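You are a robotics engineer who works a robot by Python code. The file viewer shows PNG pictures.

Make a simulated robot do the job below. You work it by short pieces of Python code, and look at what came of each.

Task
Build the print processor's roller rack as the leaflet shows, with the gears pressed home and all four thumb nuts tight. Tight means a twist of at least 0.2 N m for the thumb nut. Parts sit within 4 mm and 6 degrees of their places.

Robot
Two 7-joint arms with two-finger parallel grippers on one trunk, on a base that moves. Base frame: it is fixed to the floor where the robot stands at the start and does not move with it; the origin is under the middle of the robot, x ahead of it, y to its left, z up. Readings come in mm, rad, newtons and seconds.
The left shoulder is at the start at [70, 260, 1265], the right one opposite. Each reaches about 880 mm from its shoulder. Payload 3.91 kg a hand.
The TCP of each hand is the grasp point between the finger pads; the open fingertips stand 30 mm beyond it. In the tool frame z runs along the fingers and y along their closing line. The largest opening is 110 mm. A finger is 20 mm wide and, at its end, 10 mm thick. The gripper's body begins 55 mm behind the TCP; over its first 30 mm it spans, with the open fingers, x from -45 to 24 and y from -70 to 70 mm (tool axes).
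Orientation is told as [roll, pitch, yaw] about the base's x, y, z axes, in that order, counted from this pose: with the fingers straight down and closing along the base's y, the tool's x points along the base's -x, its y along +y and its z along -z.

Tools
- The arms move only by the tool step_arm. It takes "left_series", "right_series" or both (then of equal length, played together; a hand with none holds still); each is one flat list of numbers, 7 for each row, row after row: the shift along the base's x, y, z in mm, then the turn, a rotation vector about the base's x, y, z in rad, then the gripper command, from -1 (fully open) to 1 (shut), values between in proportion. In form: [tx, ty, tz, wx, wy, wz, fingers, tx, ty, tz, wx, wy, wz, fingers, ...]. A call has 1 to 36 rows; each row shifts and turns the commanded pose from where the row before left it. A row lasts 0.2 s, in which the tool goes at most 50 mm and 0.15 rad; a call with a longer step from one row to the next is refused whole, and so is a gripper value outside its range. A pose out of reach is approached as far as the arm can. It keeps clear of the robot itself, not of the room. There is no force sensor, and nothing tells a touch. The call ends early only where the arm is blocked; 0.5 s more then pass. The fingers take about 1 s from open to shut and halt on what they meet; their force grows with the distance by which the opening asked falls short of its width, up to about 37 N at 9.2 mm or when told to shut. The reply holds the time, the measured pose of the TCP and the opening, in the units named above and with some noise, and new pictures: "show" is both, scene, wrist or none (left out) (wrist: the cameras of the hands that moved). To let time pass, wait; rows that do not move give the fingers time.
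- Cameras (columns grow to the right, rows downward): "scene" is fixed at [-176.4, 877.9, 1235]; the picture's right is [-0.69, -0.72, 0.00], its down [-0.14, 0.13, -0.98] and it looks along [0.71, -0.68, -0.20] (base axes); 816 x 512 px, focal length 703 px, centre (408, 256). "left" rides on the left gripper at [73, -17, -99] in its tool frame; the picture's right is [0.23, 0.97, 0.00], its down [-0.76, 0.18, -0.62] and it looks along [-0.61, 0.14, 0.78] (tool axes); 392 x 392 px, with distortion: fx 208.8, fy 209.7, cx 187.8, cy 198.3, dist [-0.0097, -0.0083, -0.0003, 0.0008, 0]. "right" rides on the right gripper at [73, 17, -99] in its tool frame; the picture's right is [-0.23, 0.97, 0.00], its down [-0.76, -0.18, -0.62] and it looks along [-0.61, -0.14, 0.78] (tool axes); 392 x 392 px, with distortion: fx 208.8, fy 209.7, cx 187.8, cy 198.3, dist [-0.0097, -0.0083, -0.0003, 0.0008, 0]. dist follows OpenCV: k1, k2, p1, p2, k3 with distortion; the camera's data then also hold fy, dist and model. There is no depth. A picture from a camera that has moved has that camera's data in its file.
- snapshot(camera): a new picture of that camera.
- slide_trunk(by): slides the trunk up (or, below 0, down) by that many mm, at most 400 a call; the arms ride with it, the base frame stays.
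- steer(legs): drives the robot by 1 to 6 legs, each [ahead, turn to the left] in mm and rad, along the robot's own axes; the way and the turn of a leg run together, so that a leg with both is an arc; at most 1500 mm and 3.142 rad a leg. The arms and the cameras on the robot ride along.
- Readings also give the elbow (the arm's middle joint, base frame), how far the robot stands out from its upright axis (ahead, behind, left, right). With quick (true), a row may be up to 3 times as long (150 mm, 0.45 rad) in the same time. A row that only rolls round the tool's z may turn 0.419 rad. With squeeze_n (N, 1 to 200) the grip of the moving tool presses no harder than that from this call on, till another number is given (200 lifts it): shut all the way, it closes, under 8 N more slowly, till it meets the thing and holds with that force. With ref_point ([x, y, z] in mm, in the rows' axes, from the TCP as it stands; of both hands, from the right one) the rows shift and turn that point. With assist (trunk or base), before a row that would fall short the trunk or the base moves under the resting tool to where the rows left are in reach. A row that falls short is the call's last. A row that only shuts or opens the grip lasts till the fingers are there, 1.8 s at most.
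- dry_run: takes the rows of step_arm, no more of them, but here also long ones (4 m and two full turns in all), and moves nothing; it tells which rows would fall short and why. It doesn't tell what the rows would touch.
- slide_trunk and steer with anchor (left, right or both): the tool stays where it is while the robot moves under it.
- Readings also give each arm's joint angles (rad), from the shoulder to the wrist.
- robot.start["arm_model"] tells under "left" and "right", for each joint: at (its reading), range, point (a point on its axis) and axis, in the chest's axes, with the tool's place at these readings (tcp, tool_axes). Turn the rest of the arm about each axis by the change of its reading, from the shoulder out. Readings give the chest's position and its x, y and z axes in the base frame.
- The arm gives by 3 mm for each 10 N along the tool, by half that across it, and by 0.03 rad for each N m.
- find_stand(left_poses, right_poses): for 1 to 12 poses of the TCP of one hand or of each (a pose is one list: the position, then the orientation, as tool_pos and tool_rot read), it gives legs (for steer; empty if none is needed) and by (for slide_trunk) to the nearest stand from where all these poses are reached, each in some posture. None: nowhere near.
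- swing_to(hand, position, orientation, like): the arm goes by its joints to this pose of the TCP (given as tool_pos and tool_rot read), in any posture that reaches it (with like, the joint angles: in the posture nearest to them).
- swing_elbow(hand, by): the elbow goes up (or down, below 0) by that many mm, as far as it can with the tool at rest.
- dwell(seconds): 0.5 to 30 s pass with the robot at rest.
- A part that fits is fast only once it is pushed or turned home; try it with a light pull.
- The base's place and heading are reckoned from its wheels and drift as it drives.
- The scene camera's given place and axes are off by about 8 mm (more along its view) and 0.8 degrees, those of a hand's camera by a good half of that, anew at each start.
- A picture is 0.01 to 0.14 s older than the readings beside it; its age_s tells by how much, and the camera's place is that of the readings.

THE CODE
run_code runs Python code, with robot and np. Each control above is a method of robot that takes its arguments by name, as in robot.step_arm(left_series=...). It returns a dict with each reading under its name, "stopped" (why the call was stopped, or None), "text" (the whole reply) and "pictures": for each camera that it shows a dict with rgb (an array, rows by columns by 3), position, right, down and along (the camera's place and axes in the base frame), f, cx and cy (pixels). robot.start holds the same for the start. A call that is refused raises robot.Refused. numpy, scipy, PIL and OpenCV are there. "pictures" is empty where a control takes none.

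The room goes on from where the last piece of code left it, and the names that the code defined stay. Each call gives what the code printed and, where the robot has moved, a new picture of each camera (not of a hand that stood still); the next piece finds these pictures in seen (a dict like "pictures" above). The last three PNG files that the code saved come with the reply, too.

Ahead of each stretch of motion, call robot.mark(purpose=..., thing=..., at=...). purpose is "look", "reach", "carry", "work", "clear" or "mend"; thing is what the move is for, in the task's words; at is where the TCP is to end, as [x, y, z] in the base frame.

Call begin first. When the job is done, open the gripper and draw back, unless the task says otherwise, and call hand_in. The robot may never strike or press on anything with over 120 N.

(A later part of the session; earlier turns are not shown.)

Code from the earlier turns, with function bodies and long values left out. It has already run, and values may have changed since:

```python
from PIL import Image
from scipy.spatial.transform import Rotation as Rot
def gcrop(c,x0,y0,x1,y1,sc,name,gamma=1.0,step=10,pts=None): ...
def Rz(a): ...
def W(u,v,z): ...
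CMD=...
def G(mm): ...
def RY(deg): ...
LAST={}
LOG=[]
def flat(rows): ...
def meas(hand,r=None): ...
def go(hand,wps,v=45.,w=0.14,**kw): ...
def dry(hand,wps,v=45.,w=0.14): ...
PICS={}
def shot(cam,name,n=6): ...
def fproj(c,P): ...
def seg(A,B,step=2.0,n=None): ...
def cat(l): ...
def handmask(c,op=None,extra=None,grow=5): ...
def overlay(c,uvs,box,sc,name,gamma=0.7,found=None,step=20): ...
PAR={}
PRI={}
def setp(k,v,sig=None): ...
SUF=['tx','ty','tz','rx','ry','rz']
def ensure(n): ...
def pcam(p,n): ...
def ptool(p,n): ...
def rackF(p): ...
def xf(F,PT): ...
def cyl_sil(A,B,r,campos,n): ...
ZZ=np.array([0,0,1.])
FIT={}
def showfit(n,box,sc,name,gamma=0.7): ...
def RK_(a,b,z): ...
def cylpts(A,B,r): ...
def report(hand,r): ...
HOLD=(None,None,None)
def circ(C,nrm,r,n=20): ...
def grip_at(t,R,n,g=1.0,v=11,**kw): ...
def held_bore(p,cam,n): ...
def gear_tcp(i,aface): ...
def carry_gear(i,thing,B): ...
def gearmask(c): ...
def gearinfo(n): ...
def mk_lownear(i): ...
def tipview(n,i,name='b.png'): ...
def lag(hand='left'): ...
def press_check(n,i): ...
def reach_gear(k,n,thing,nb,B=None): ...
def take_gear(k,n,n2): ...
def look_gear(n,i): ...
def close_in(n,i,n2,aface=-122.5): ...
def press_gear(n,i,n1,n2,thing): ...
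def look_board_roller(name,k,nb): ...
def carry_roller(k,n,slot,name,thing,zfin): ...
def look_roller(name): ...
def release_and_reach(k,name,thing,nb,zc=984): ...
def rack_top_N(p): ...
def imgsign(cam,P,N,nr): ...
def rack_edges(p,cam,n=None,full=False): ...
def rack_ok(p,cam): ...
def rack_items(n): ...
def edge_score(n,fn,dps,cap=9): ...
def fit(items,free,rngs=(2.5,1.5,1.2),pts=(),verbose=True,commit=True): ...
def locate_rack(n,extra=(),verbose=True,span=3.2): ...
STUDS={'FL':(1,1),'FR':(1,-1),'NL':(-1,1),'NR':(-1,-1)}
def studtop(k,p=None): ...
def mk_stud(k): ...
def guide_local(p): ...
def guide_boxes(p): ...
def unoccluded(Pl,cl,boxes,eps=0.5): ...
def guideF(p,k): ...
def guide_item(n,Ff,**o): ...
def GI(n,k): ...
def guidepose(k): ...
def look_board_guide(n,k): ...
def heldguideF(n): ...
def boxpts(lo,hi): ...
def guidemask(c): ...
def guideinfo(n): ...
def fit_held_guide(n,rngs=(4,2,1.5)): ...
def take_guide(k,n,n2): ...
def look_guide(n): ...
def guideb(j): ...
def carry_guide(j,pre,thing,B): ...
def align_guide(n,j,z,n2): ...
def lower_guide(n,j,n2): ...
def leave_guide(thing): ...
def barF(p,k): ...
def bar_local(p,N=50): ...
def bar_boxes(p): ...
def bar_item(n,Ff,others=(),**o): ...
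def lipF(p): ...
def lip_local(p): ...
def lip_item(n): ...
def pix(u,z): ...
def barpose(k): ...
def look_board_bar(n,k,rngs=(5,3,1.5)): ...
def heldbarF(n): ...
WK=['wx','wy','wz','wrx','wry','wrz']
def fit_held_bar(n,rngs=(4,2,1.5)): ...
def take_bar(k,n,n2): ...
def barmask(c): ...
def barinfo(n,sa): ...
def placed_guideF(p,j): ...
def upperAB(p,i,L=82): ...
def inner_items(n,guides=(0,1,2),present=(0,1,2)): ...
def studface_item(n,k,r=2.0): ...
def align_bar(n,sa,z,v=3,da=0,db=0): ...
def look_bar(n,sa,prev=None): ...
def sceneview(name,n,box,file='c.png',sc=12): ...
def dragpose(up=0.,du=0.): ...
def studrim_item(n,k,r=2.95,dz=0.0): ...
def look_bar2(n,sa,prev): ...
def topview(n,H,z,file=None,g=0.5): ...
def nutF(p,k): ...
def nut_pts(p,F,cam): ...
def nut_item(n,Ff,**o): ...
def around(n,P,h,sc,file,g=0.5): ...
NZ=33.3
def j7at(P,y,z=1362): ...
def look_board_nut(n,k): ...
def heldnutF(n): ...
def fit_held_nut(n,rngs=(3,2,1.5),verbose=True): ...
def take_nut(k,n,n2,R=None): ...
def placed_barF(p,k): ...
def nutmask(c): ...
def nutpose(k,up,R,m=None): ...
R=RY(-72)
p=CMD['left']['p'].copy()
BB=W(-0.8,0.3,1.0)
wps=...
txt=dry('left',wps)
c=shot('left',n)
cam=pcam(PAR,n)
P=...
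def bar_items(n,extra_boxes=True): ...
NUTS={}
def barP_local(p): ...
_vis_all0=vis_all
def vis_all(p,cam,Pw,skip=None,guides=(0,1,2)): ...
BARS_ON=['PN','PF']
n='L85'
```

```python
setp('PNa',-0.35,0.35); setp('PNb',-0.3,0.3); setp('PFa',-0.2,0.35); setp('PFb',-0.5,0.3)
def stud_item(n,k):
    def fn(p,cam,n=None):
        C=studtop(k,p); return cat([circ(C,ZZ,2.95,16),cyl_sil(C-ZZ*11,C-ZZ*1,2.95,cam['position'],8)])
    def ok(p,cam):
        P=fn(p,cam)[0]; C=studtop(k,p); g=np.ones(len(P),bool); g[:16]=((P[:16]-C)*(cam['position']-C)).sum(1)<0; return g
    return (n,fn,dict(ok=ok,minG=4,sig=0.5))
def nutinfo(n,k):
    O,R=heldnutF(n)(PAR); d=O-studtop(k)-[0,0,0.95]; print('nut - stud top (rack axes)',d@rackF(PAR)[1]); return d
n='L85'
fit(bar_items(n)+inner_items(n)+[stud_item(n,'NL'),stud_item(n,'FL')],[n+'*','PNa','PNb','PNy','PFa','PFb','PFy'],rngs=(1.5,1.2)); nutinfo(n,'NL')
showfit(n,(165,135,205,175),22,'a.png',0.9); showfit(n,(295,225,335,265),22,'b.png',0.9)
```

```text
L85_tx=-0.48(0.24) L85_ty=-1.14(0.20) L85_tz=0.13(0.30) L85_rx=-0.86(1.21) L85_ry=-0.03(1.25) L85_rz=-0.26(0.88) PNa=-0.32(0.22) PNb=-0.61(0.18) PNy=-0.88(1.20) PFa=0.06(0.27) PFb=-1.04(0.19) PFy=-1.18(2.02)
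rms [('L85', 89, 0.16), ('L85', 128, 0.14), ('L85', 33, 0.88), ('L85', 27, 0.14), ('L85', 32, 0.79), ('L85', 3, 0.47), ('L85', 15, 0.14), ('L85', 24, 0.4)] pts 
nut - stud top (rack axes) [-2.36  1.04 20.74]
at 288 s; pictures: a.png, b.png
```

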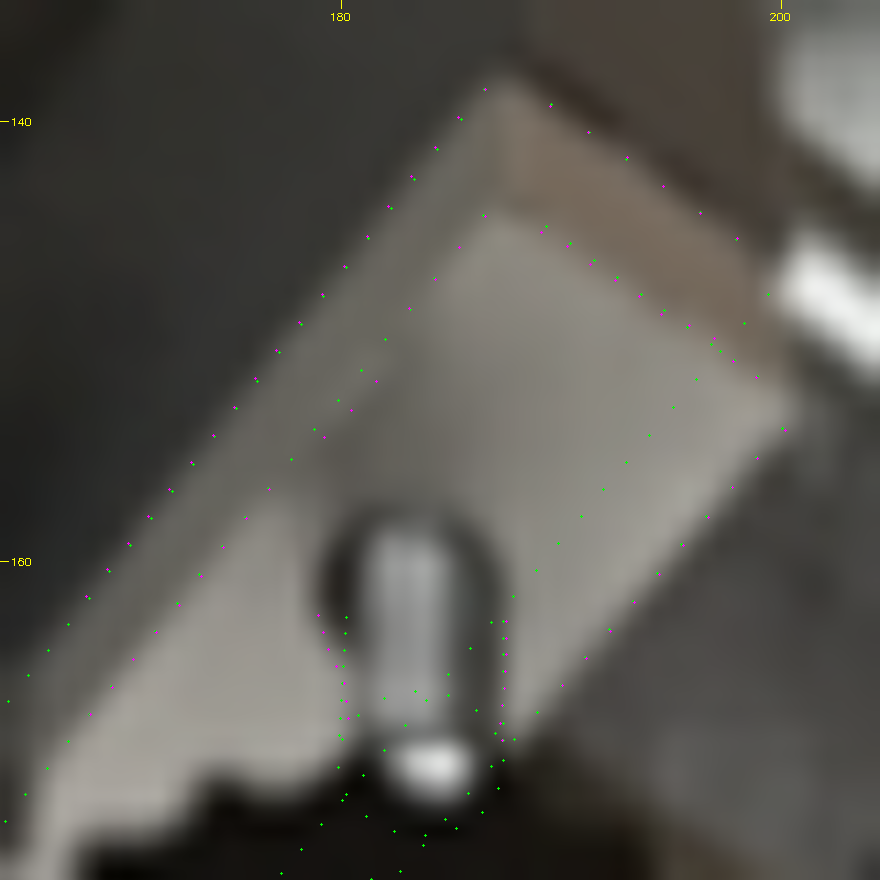

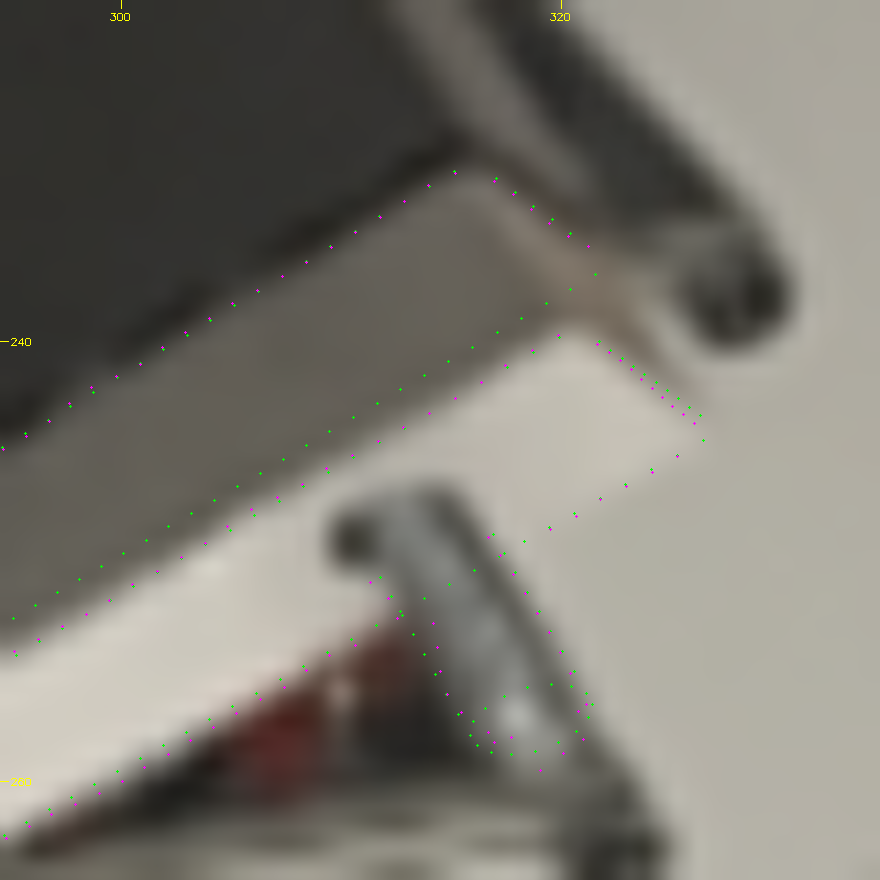

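```python
def look_nut(n,k,prev=None,free_bars=False,wide=False):
    c=shot('left',n); ensure(n); fit_held_nut(n,(2,1.5)); D=FIT['D']; nutmask(c)
    for s in SUF[:3]: PRI[n+'_'+s]=(0,1.0)
    if prev:
        for s in SUF: PAR[n+'_'+s]=PAR[prev+'_'+s]
    its=bar_items(n)+inner_items(n)
    fit(its,[n+'*'],rngs=(3,2,1.5),verbose=False)
    fit(its+[stud_item(n,kk) for kk in STUDS if kk not in NUTS],[n+'*']+(['PNa','PNb','PNy','PFa','PFb','PFy'] if free_bars else []),rngs=(1.5,1.2)); FIT['D']+=D
    d=nutinfo(n,k); showfit(n,(130,115,240,225),9,'a.png',0.7)
    if wide: showfit(n,(0,0,392,290),3,'b.png',0.7)
    return d
d=nutinfo('L85','NL'); p=CMD['left']['p'].copy(); p1=p-d+[0,0,3]
go('left',[(p1+[0,0,6],None,None,6),(p1,None,None,3),HOLD]); d=look_nut('L86','NL')
```

```text
nut - stud top (rack axes) [-2.36  1.04 20.74]
left t=289.8 at [ 613.49 -387.71 1000.7 ] err [-1.34  0.77  1.68] rot-err(mrad) [-3.  1.  6.] open 24.3 q [ 1.57  0.72 -2.03  2.3  -1.22 -0.3   2.51] chestz 1360.8 stopped None
mx=-2.87(0.32) my=0.00(0.12) mz=32.55(0.45)
rms [('L86', 62, 0.5)] pts 
L86_tx=-0.08(0.10) L86_ty=-0.15(0.14) L86_tz=-0.34(0.24) L86_rx=-1.55(1.05) L86_ry=0.69(1.16) L86_rz=-0.58(0.70)
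rms [('L86', 72, 0.19), ('L86', 116, 0.1), ('L86', 34, 1.09), ('L86', 25, 0.08), ('L86', 31, 0.42), ('L86', 2, 0.61), ('L86', 24, 0.37)] pts 
nut - stud top (rack axes) [ 1.34 -1.21  3.96]
at 290 s; pictures: scene, left, a.png
```

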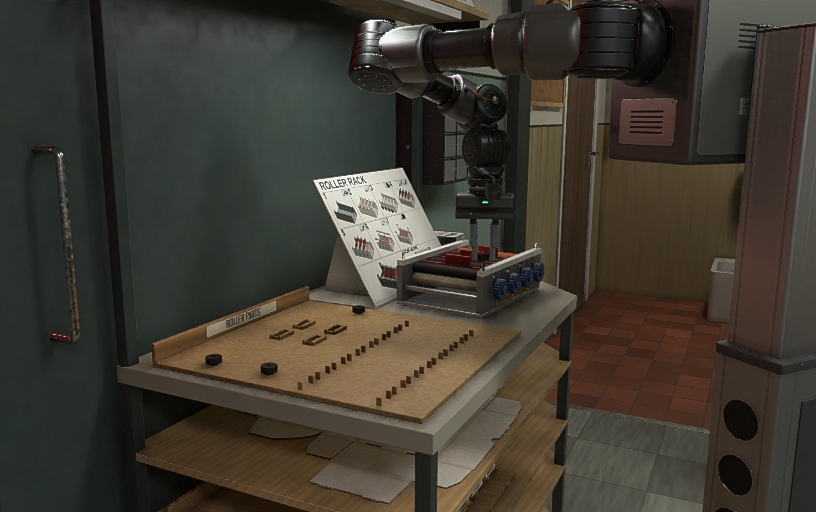

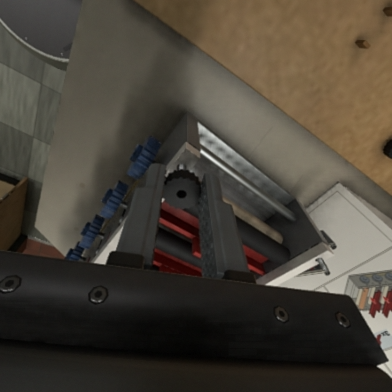

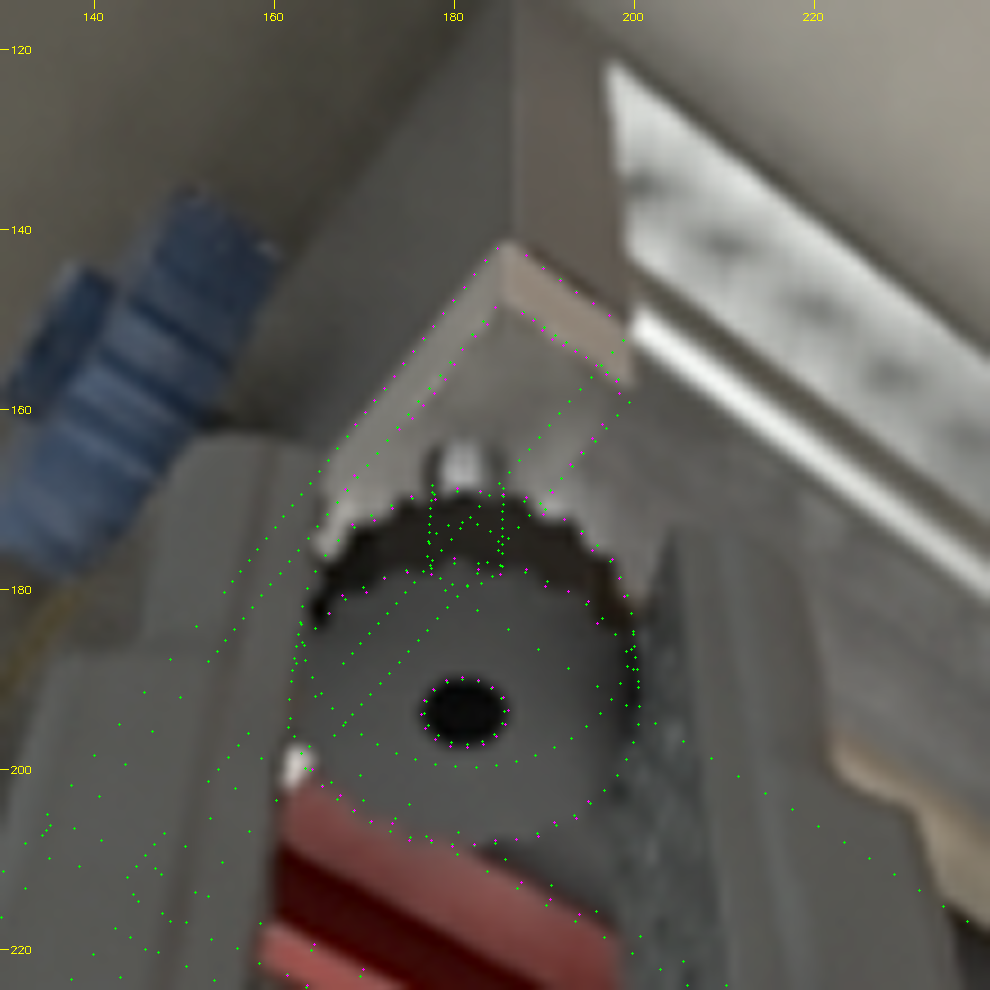

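```python
p=CMD['left']['p'].copy(); p1=p-d+[0,0,1.7]
go('left',[(p1,None,None,3),HOLD]); d=look_nut('L87','NL')
```

```text
left t=290.4 at [ 612.88 -387.06  998.3 ] err [-0.75  0.07  1.53] rot-err(mrad) [-3.  1.  6.] open 24.3 q [ 1.57  0.72 -2.03  2.3  -1.22 -0.3   2.5 ] chestz 1360.8 stopped None
mx=-2.77(0.32) my=-0.02(0.12) mz=32.37(0.46)
rms [('L87', 62, 0.58)] pts 
L87_tx=0.20(0.10) L87_ty=-0.99(0.14) L87_tz=-0.33(0.24) L87_rx=-1.94(1.05) L87_ry=0.79(1.15) L87_rz=0.13(0.71)
rms [('L87', 73, 0.24), ('L87', 115, 0.12), ('L87', 36, 1.0), ('L87', 25, 0.13), ('L87', 31, 0.44), ('L87', 1, 0.74), ('L87', 22, 0.32)] pts 
nut - stud top (rack axes) [ 0.93 -0.24  2.53]
at 290 s; pictures: scene, a.png
```

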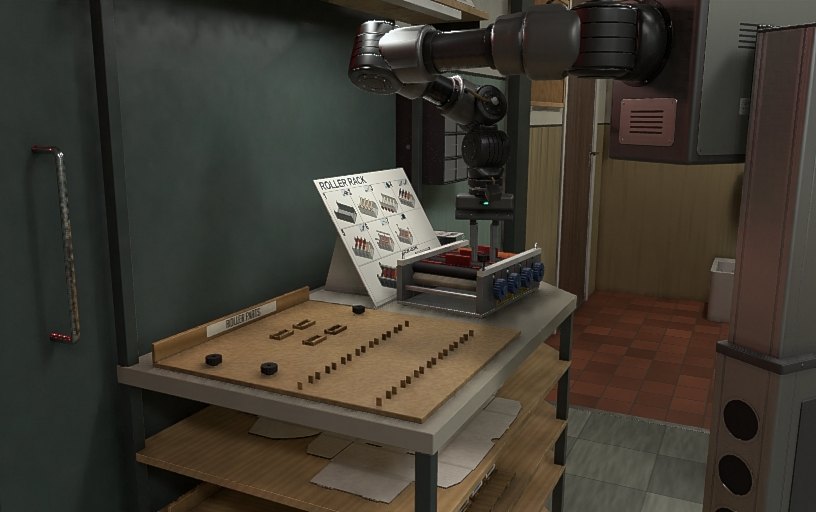

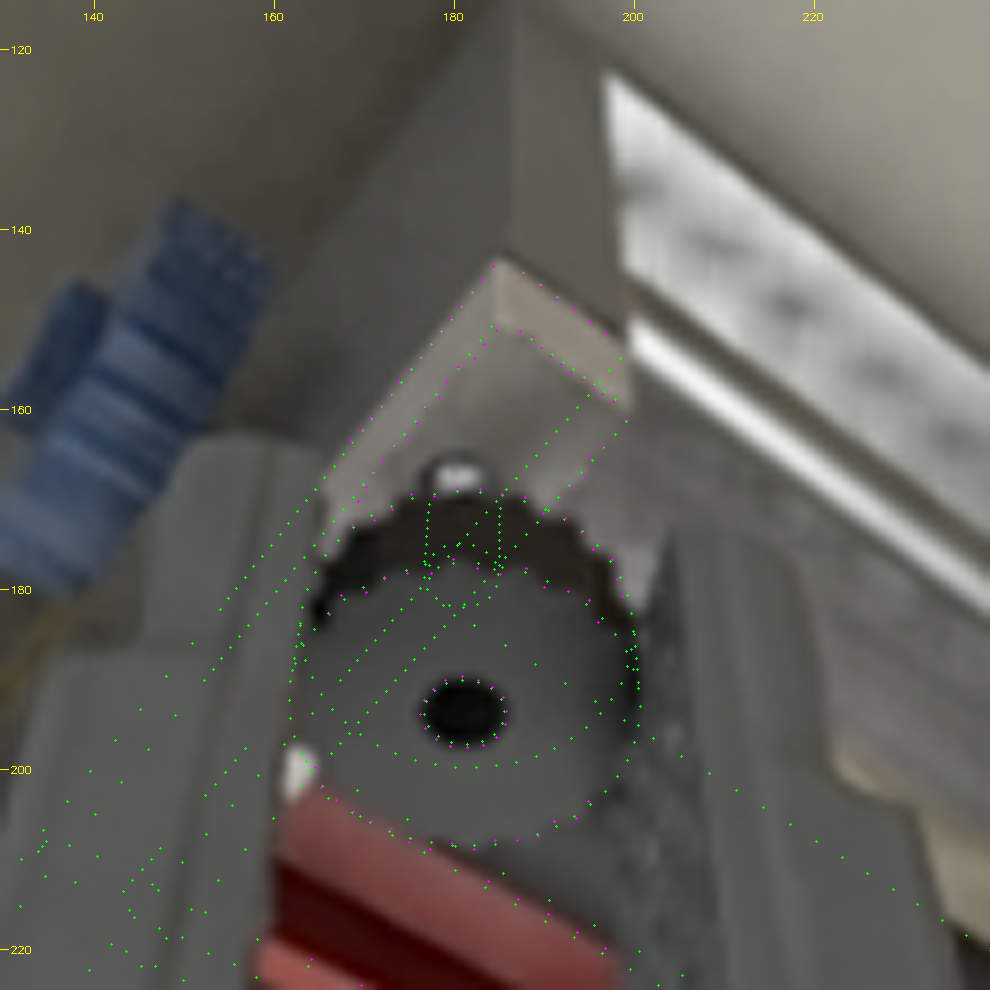

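```python
p=CMD['left']['p'].copy(); p1=p-d; l0=lag()
go('left',[(p1+[0,0,1.0],None,None,2),(p1+[0,0,-4],None,None,1.7),HOLD]); print(l0,lag()); d=look_nut('L88','NL')
S=shot('scene','S15',10); gcrop(S,460,235,510,285,18,'b.png',0.6,10)
```

```text
left t=291.6 at [ 613.36 -386.91  991.8 ] err [ 0.63 -0.12  1.56] rot-err(mrad) [-5. -2.  5.] open 24.3 q [ 1.55  0.72 -2.03  2.3  -1.21 -0.33  2.5 ] chestz 1361.3 stopped None
[-0.75 -0.    1.53] [ 0.64 -0.05  1.56]
mx=-2.89(0.32) my=-0.01(0.12) mz=32.48(0.46)
rms [('L88', 62, 0.56)] pts 
L88_tx=-1.27(0.10) L88_ty=-0.38(0.14) L88_tz=0.10(0.24) L88_rx=-1.45(1.05) L88_ry=0.61(1.14) L88_rz=0.75(0.72)
rms [('L88', 64, 0.17), ('L88', 110, 0.12), ('L88', 39, 1.2), ('L88', 23, 0.12), ('L88', 31, 0.48), ('L88', 23, 0.64)] pts 
nut - stud top (rack axes) [-0.15 -0.08 -3.83]
at 292 s; pictures: scene, left, a.png, b.png
```

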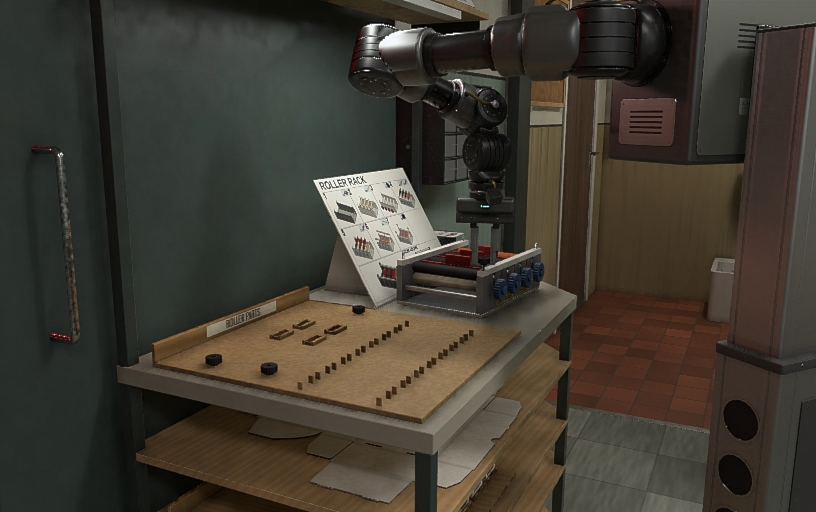

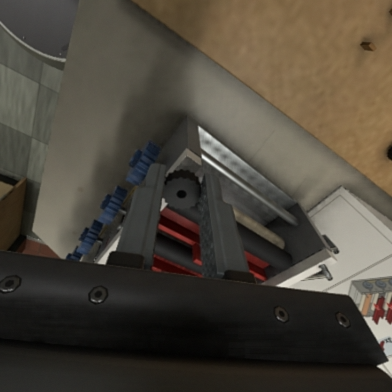

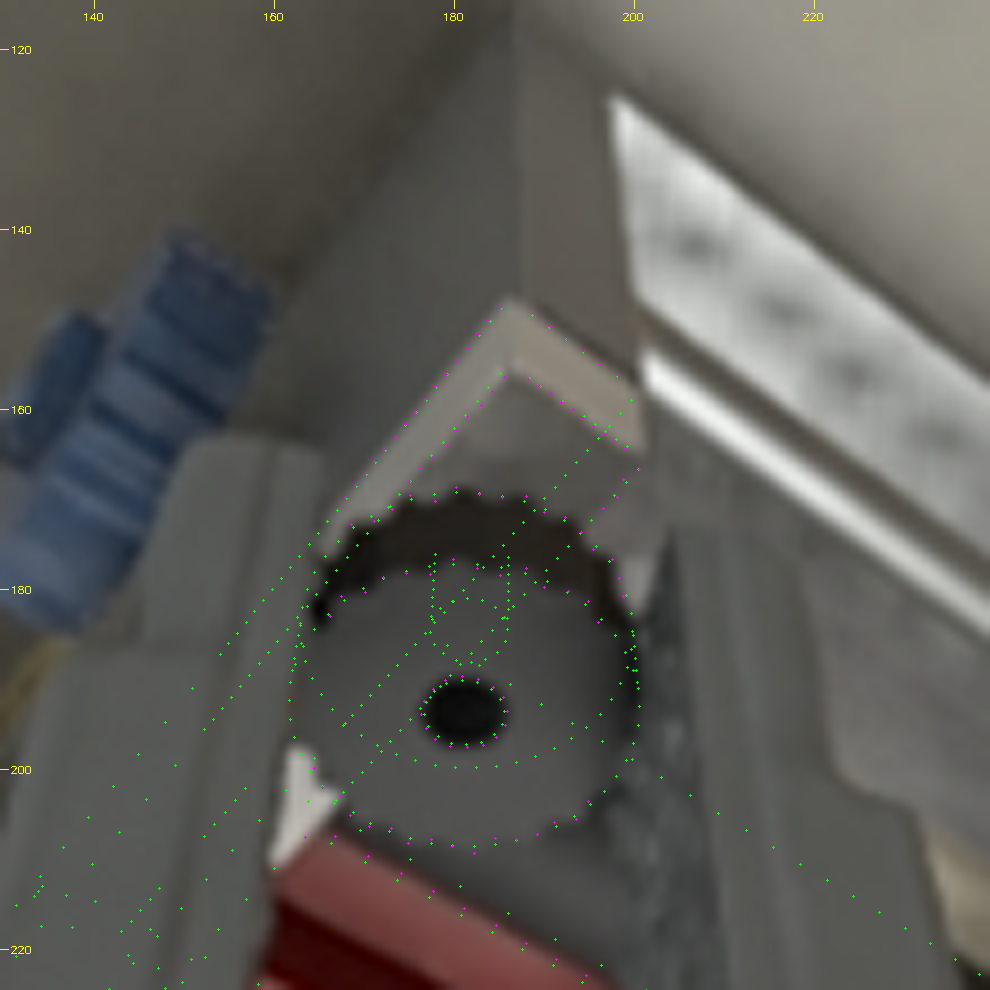

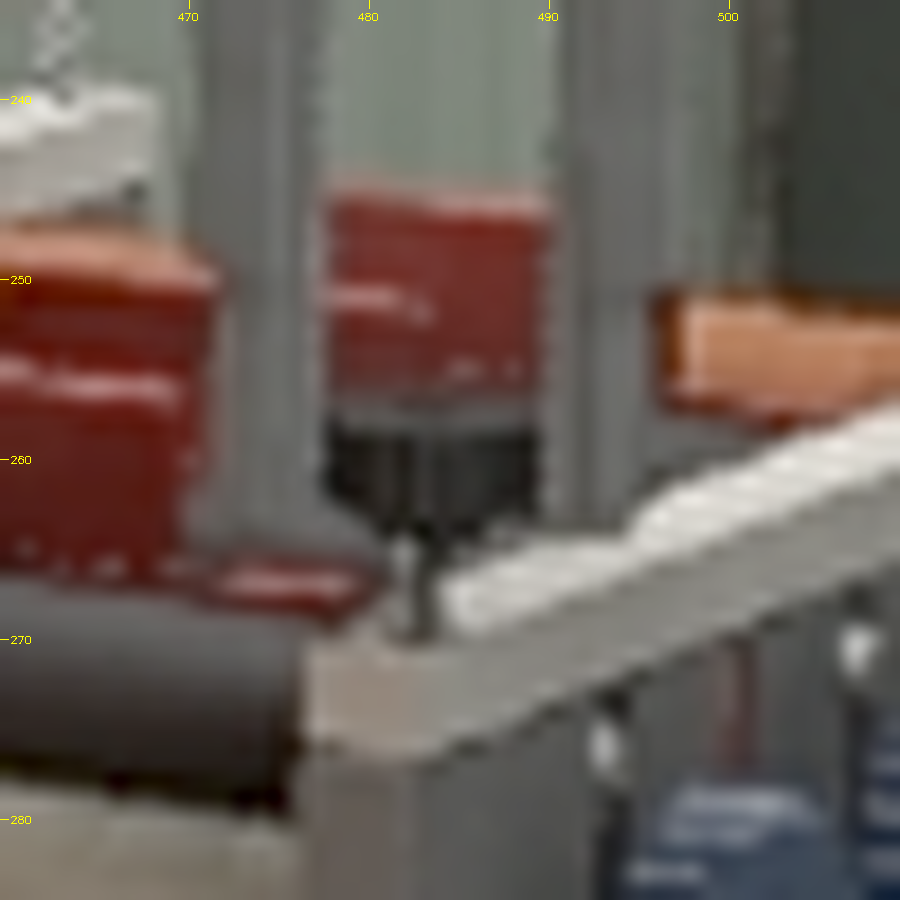

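```python
for i in range(3):
    p=CMD['left']['p'].copy()
    go('left',[(p+[0,0,-3.2],None,None,1.6),HOLD],quiet=True); print(lag())
    d=look_nut(f'L89{"abc"[i]}','NL')
    depth_cmd=-3.83-3.2*(i+1); print('commanded depth',depth_cmd)
    if d[2]-depth_cmd>1.3: break
```

```text
[-0.25  0.48  0.16]
mx=-2.95(0.32) my=0.03(0.12) mz=32.51(0.46)
rms [('L89a', 61, 0.51)] pts 
L89a_tx=0.31(0.12) L89a_ty=-1.12(0.14) L89a_tz=0.09(0.24) L89a_rx=-1.33(1.06) L89a_ry=0.40(1.15) L89a_rz=-1.00(0.74)
rms [('L89a', 56, 0.26), ('L89a', 105, 0.08), ('L89a', 40, 1.19), ('L89a', 21, 0.08), ('L89a', 27, 0.73), ('L89a', 24, 0.59)] pts 
nut - stud top (rack axes) [ 0.17 -0.35 -8.02]
commanded depth -7.03
[ 0.42 -0.1   3.26]
mx=-2.90(0.32) my=0.02(0.13) mz=32.66(0.46)
rms [('L89b', 61, 0.63)] pts 
L89b_tx=0.11(0.11) L89b_ty=-0.76(0.14) L89b_tz=-0.61(0.24) L89b_rx=-1.63(1.10) L89b_ry=0.36(1.15) L89b_rz=-0.68(0.75)
rms [('L89b', 54, 0.21), ('L89b', 105, 0.07), ('L89b', 41, 1.17), ('L89b', 14, 0.09), ('L89b', 28, 0.93), ('L89b', 23, 0.39)] pts 
nut - stud top (rack axes) [ 0.53 -0.21 -9.2 ]
commanded depth -10.23
[ 0.4  -0.2   6.26]
mx=-2.92(0.32) my=0.00(0.13) mz=32.59(0.47)
rms [('L89c', 60, 0.57)] pts 
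L89c_tx=-0.54(0.11) L89c_ty=0.23(0.14) L89c_tz=-1.19(0.25) L89c_rx=-1.63(1.10) L89c_ry=1.12(1.15) L89c_rz=0.23(0.74)
rms [('L89c', 54, 0.18), ('L89c', 104, 0.13), ('L89c', 40, 1.19), ('L89c', 15, 0.15), ('L89c', 28, 0.84), ('L89c', 23, 0.48)] pts 
nut - stud top (rack axes) [ 0.56 -0.26 -9.26]
commanded depth -13.430000000000001
at 294 s; pictures: scene, left, a.png
```

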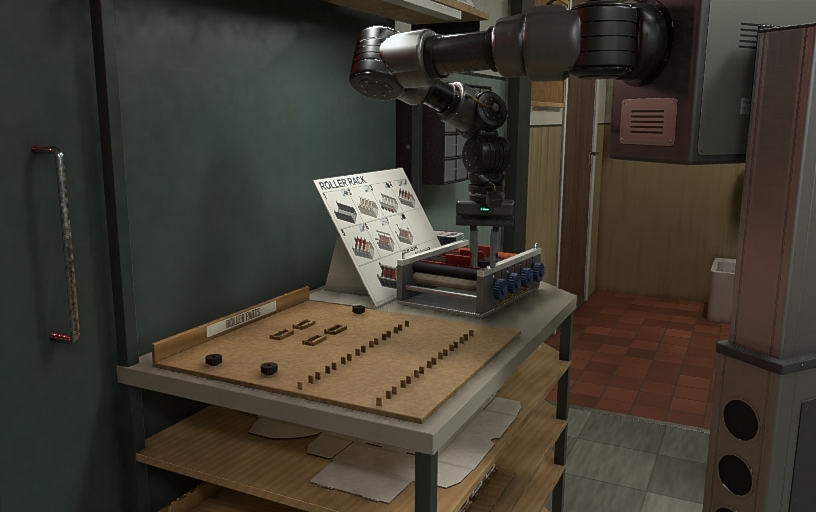

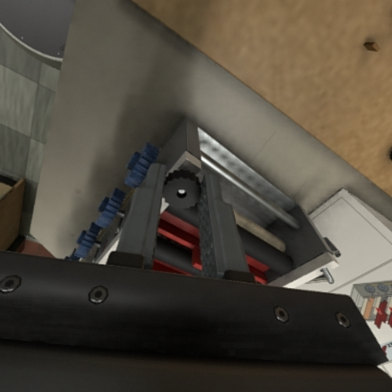

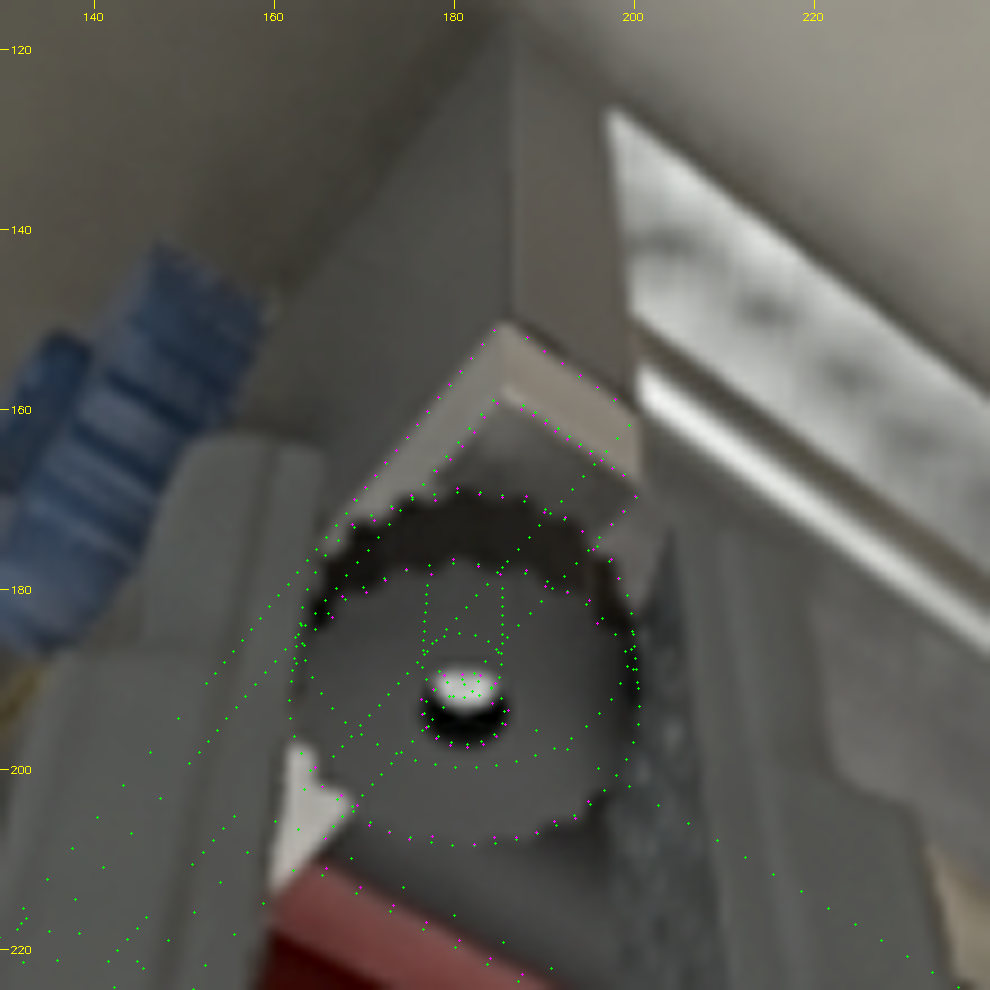

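```python
def spin(ang,ref=None,g=None,step=0.4,pre=None,post=None,**kw):
    """roll about the vertical through TCP+ref; pre/post: extra plain rows [dx,dy,dz,g]"""
    c=CMD['left']; g=c['g'] if g is None else g; n=max(1,int(np.ceil(abs(ang)/step-1e-9)))
    rows=[[*x[:3],0,0,0,x[3]] for x in (pre or [])]+[[0,0,0,0,0,ang/n,g]]*n+[[*x[:3],0,0,0,x[3]] for x in (post or [])]
    if ref is not None: kw['ref_point']=[float(x) for x in ref]
    r=robot.step_arm(left_series=flat(rows),**kw); LAST['r']=r
    rf=np.zeros(3) if ref is None else np.array(ref); sh=sum((np.array(x[:3]) for x in (pre or [])+(post or [])),np.zeros(3))
    CMD['left']=dict(p=c['p']+sh+rf-Rz(ang)@rf,R=Rz(ang)@c['R'],g=rows[-1][6]); LOG.append(('left',dict(CMD['left']),r))
    report('left',r)
    if r['stopped']: print(r['text']); raise RuntimeError('stopped')
    return r
def rolllag(): return Rot.from_matrix(meas('left')[1]@CMD['left']['R'].T).as_rotvec()[2]*1000
def turns(): return [ln for ln in LAST['r']['text'].split('\n') if 'allow a turn' in ln]
print(turns())
robot.mark(purpose='work',thing='first thumb nut (screw it down)',at=list(RK_(-94.8,134.7,12.35+33)))
ref=CMD['left']['R']@np.array([PAR['mx'],PAR['my'],0])
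spin(-5.2,ref=ref,pre=[[0,0,1.5,1.0]],post=[[0,0,0,1.0]]); print(lag(),rolllag(),turns())
d=look_nut('L90','NL',wide=True)
```

```text
["left joints allow a turn about the tool's z of: [5.411, -0.524]"]
left t=297.0 at [ 610.18 -388.63  983.7 ] err [-0.57  0.44  1.56] rot-err(mrad) [-5. -2.  3.] open 23.8 q [ 1.56  0.69 -2.09  2.28 -1.16 -0.34 -2.71] chestz 1362.7 stopped None
[-0.62  0.38  1.56] 3.378394264082858 ["left joints allow a turn about the tool's z of: [0.175, -5.585]"]
mx=-3.50(0.32) my=0.07(0.13) mz=32.06(0.45)
rms [('L90', 56, 0.5)] pts 
L90_tx=-0.03(0.19) L90_ty=-0.12(0.15) L90_tz=-0.68(0.32) L90_rx=-0.64(1.27) L90_ry=0.45(1.37) L90_rz=3.34(1.00)
rms [('L90', 92, 0.19), ('L90', 9, 0.14), ('L90', 44, 0.35), ('L90', 7, 0.24), ('L90', 45, 0.72), ('L90', 30, 0.8)] pts 
nut - stud top (rack axes) [  1.5   -0.11 -11.79]
at 297 s; pictures: scene, left, a.png, b.png
```

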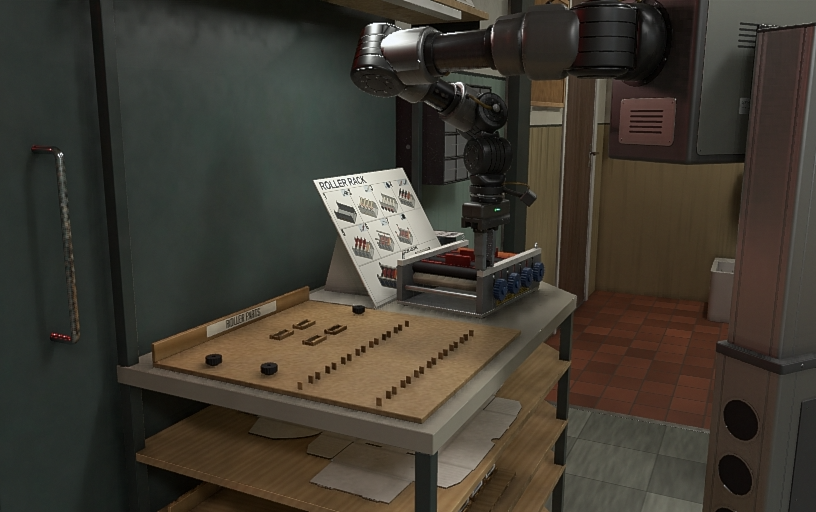

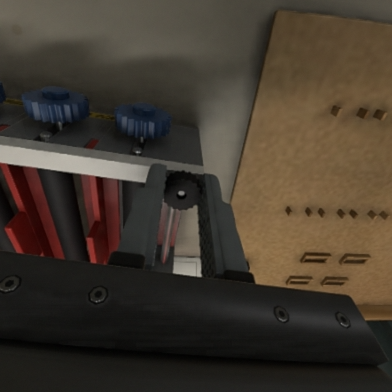

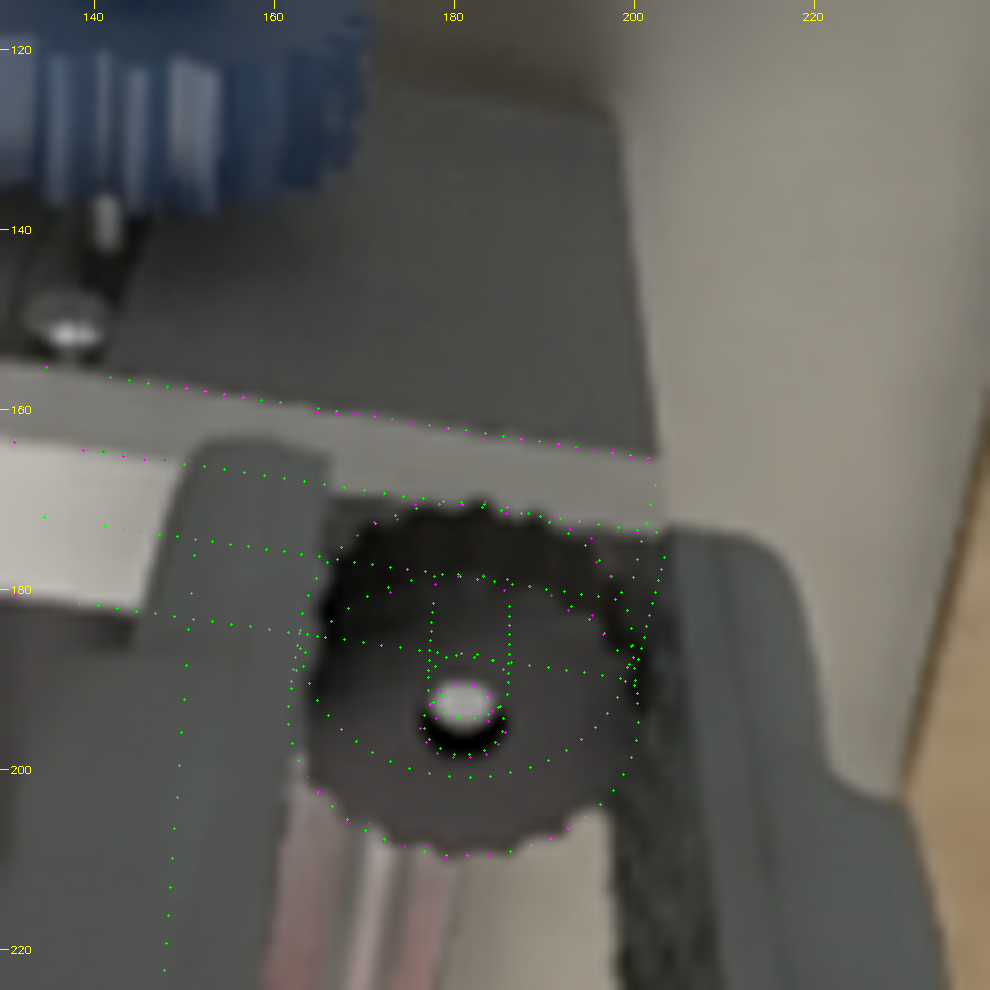

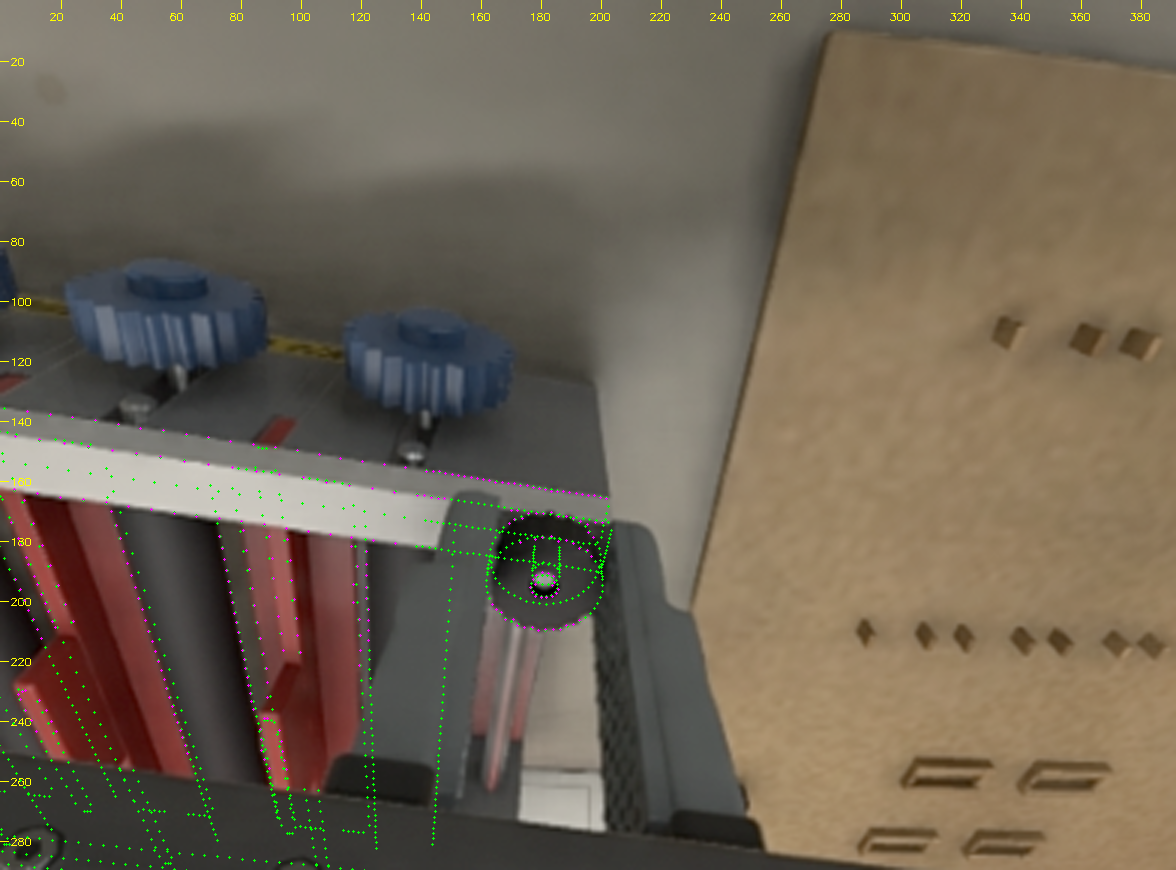

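```python
NUTS['NL']=2.3
sh=CMD['left']['R']@np.array([-3.3,0,0])+[0,0,1.8]
go('left',[(None,None,G(33))],quiet=True)
spin(5.45,g=G(33),pre=[[*sh,G(33)]],post=[[0,0,0,1.0]]); print(lag(),rolllag(),turns())
d=look_nut('L91','NL')
```

```text
left t=302.2 at [ 613.48 -388.34  984.3 ] err [-0.53  1.3   0.36] rot-err(mrad) [ 2. -3.  1.] open 23.6 q [ 1.55  0.71 -2.03  2.28 -1.22 -0.32  2.74] chestz 1356.4 stopped None
[-0.66  1.24  0.36] 0.571210608643079 ["left joints allow a turn about the tool's z of: [5.585, -0.175]"]
mx=-1.54(0.33) my=0.11(0.14) mz=32.35(0.48)
rms [('L91', 57, 0.68)] pts 
L91_tx=-0.48(0.15) L91_ty=-0.87(0.14) L91_tz=-0.55(0.27) L91_rx=-0.66(1.14) L91_ry=0.59(1.26) L91_rz=-2.32(0.84)
rms [('L91', 75, 0.19), ('L91', 43, 0.15), ('L91', 17, 1.08), ('L91', 6, 0.13), ('L91', 11, 1.03), ('L91', 6, 0.81)] pts 
nut - stud top (rack axes) [  0.86  -0.92 -11.21]
at 302 s; pictures: scene, left, a.png
```

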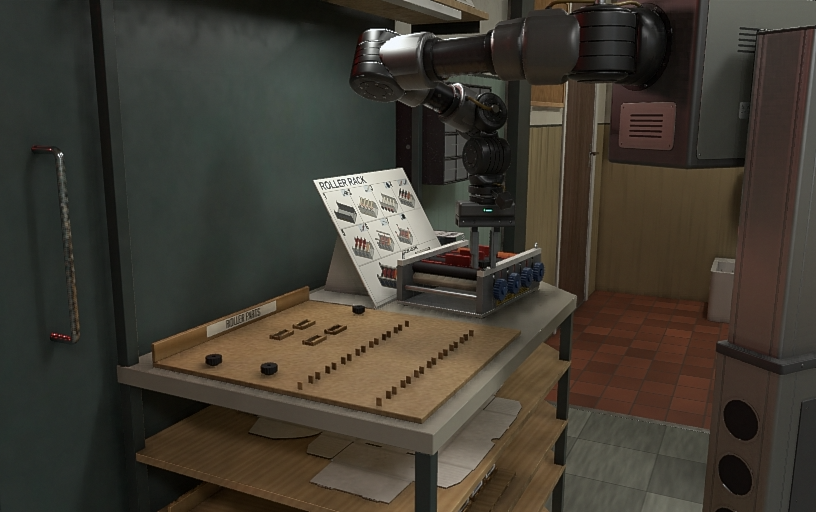

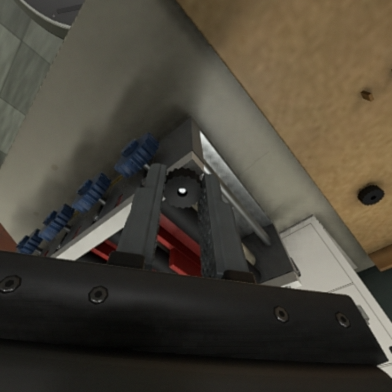

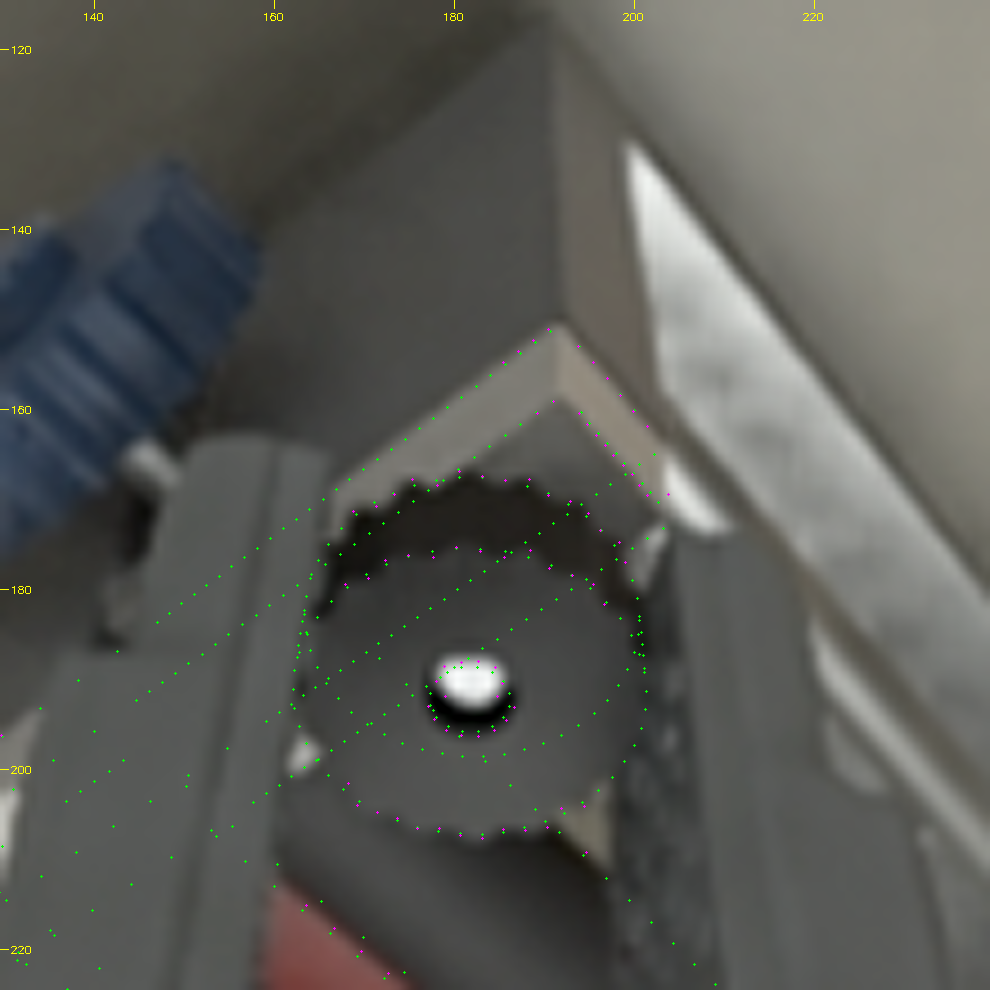

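```python
def j7lag(): return rolllag()
spin(-3.6,pre=[[0,0,-1.2,1.0]]); print('roll lag',rolllag(),'lag',lag())
shot('left','L92a')
tot=3.6
for i in range(5):
    spin(-0.37); tot+=0.37; print(tot,'roll lag',rolllag(),'lag',lag()); shot('left',f'L92{"bcdef"[i]}')
    if rolllag()>14: break
d=look_nut('L93','NL')
ims=[]
for n in [k for k in PICS if k.startswith('L92')]:
    gcrop(PICS[n],155,160,210,215,8,'b.png',0.45,0); ims.append(np.array(Image.open('b.png')))
while len(ims)<6: ims.append(ims[0]*0)
Image.fromarray(np.vstack([np.hstack(ims[:3]),np.hstack(ims[3:])])).save('b.png')
```

```text
left t=304.6 at [ 613.8 -389.2  984.1] err [-0.2   0.44  1.36] rot-err(mrad) [ 3.  2. -4.] open 23.5 q [ 1.55  0.7  -2.05  2.28 -1.2  -0.31 -0.87] chestz 1356.5 stopped None
roll lag -3.6110922272652766 lag [-0.25  0.41  1.36]
left t=305.3 at [ 613.77 -389.3   984.  ] err [-0.24  0.34  1.26] rot-err(mrad) [-0.  2.  2.] open 23.6 q [ 1.55  0.7  -2.04  2.28 -1.2  -0.32 -1.23] chestz 1356.6 stopped None
3.97 roll lag 2.3849028633384415 lag [-0.27  0.32  1.26]
left t=306.1 at [ 613.77 -389.3   984.  ] err [-0.24  0.34  1.26] rot-err(mrad) [ 1. -1.  2.] open 23.6 q [ 1.56  0.7  -2.05  2.28 -1.19 -0.32 -1.6 ] chestz 1357.0 stopped None
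4.34 roll lag 2.385903658639801 lag [-0.27  0.32  1.26]
left t=306.8 at [ 613.64 -389.36  983.9 ] err [-0.37  0.28  1.16] rot-err(mrad) [ 2. -3.  0.] open 23.6 q [ 1.55  0.7  -2.05  2.28 -1.2  -0.33 -1.97] chestz 1357.0 stopped None
4.71 roll lag 0.3859035680370693 lag [-0.39  0.24  1.16]
left t=307.4 at [ 613.73 -389.39  983.9 ] err [-0.27  0.25  1.16] rot-err(mrad) [-1. -3. -3.] open 23.6 q [ 1.56  0.7  -2.05  2.28 -1.2  -0.32 -2.34] chestz 1356.8 stopped None
5.08 roll lag -2.6170933105989223 lag [-0.3   0.22  1.16]
left t=308.3 at [ 613.67 -389.26  983.8 ] err [-0.33  0.38  1.06] rot-err(mrad) [-2. -3.  1.] open 23.6 q [ 1.6   0.7  -2.07  2.3  -1.19 -0.3  -2.69] chestz 1347.7 stopped None
5.45 roll lag 1.3844027025452044 lag [-0.37  0.34  1.06]
mx=-1.80(0.34) my=0.01(0.15) mz=32.61(0.48)
rms [('L93', 52, 0.7)] pts 
L93_tx=-0.15(0.19) L93_ty=-0.94(0.15) L93_tz=-1.41(0.32) L93_rx=0.94(1.27) L93_ry=0.04(1.37) L93_rz=-0.97(1.00)
rms [('L93', 92, 0.18), ('L93', 10, 0.21), ('L93', 44, 0.28), ('L93', 7, 0.54), ('L93', 45, 0.63), ('L93', 26, 0.7)] pts 
nut - stud top (rack axes) [  1.77  -0.43 -13.04]
at 308 s; pictures: scene, left, a.png, b.png
```

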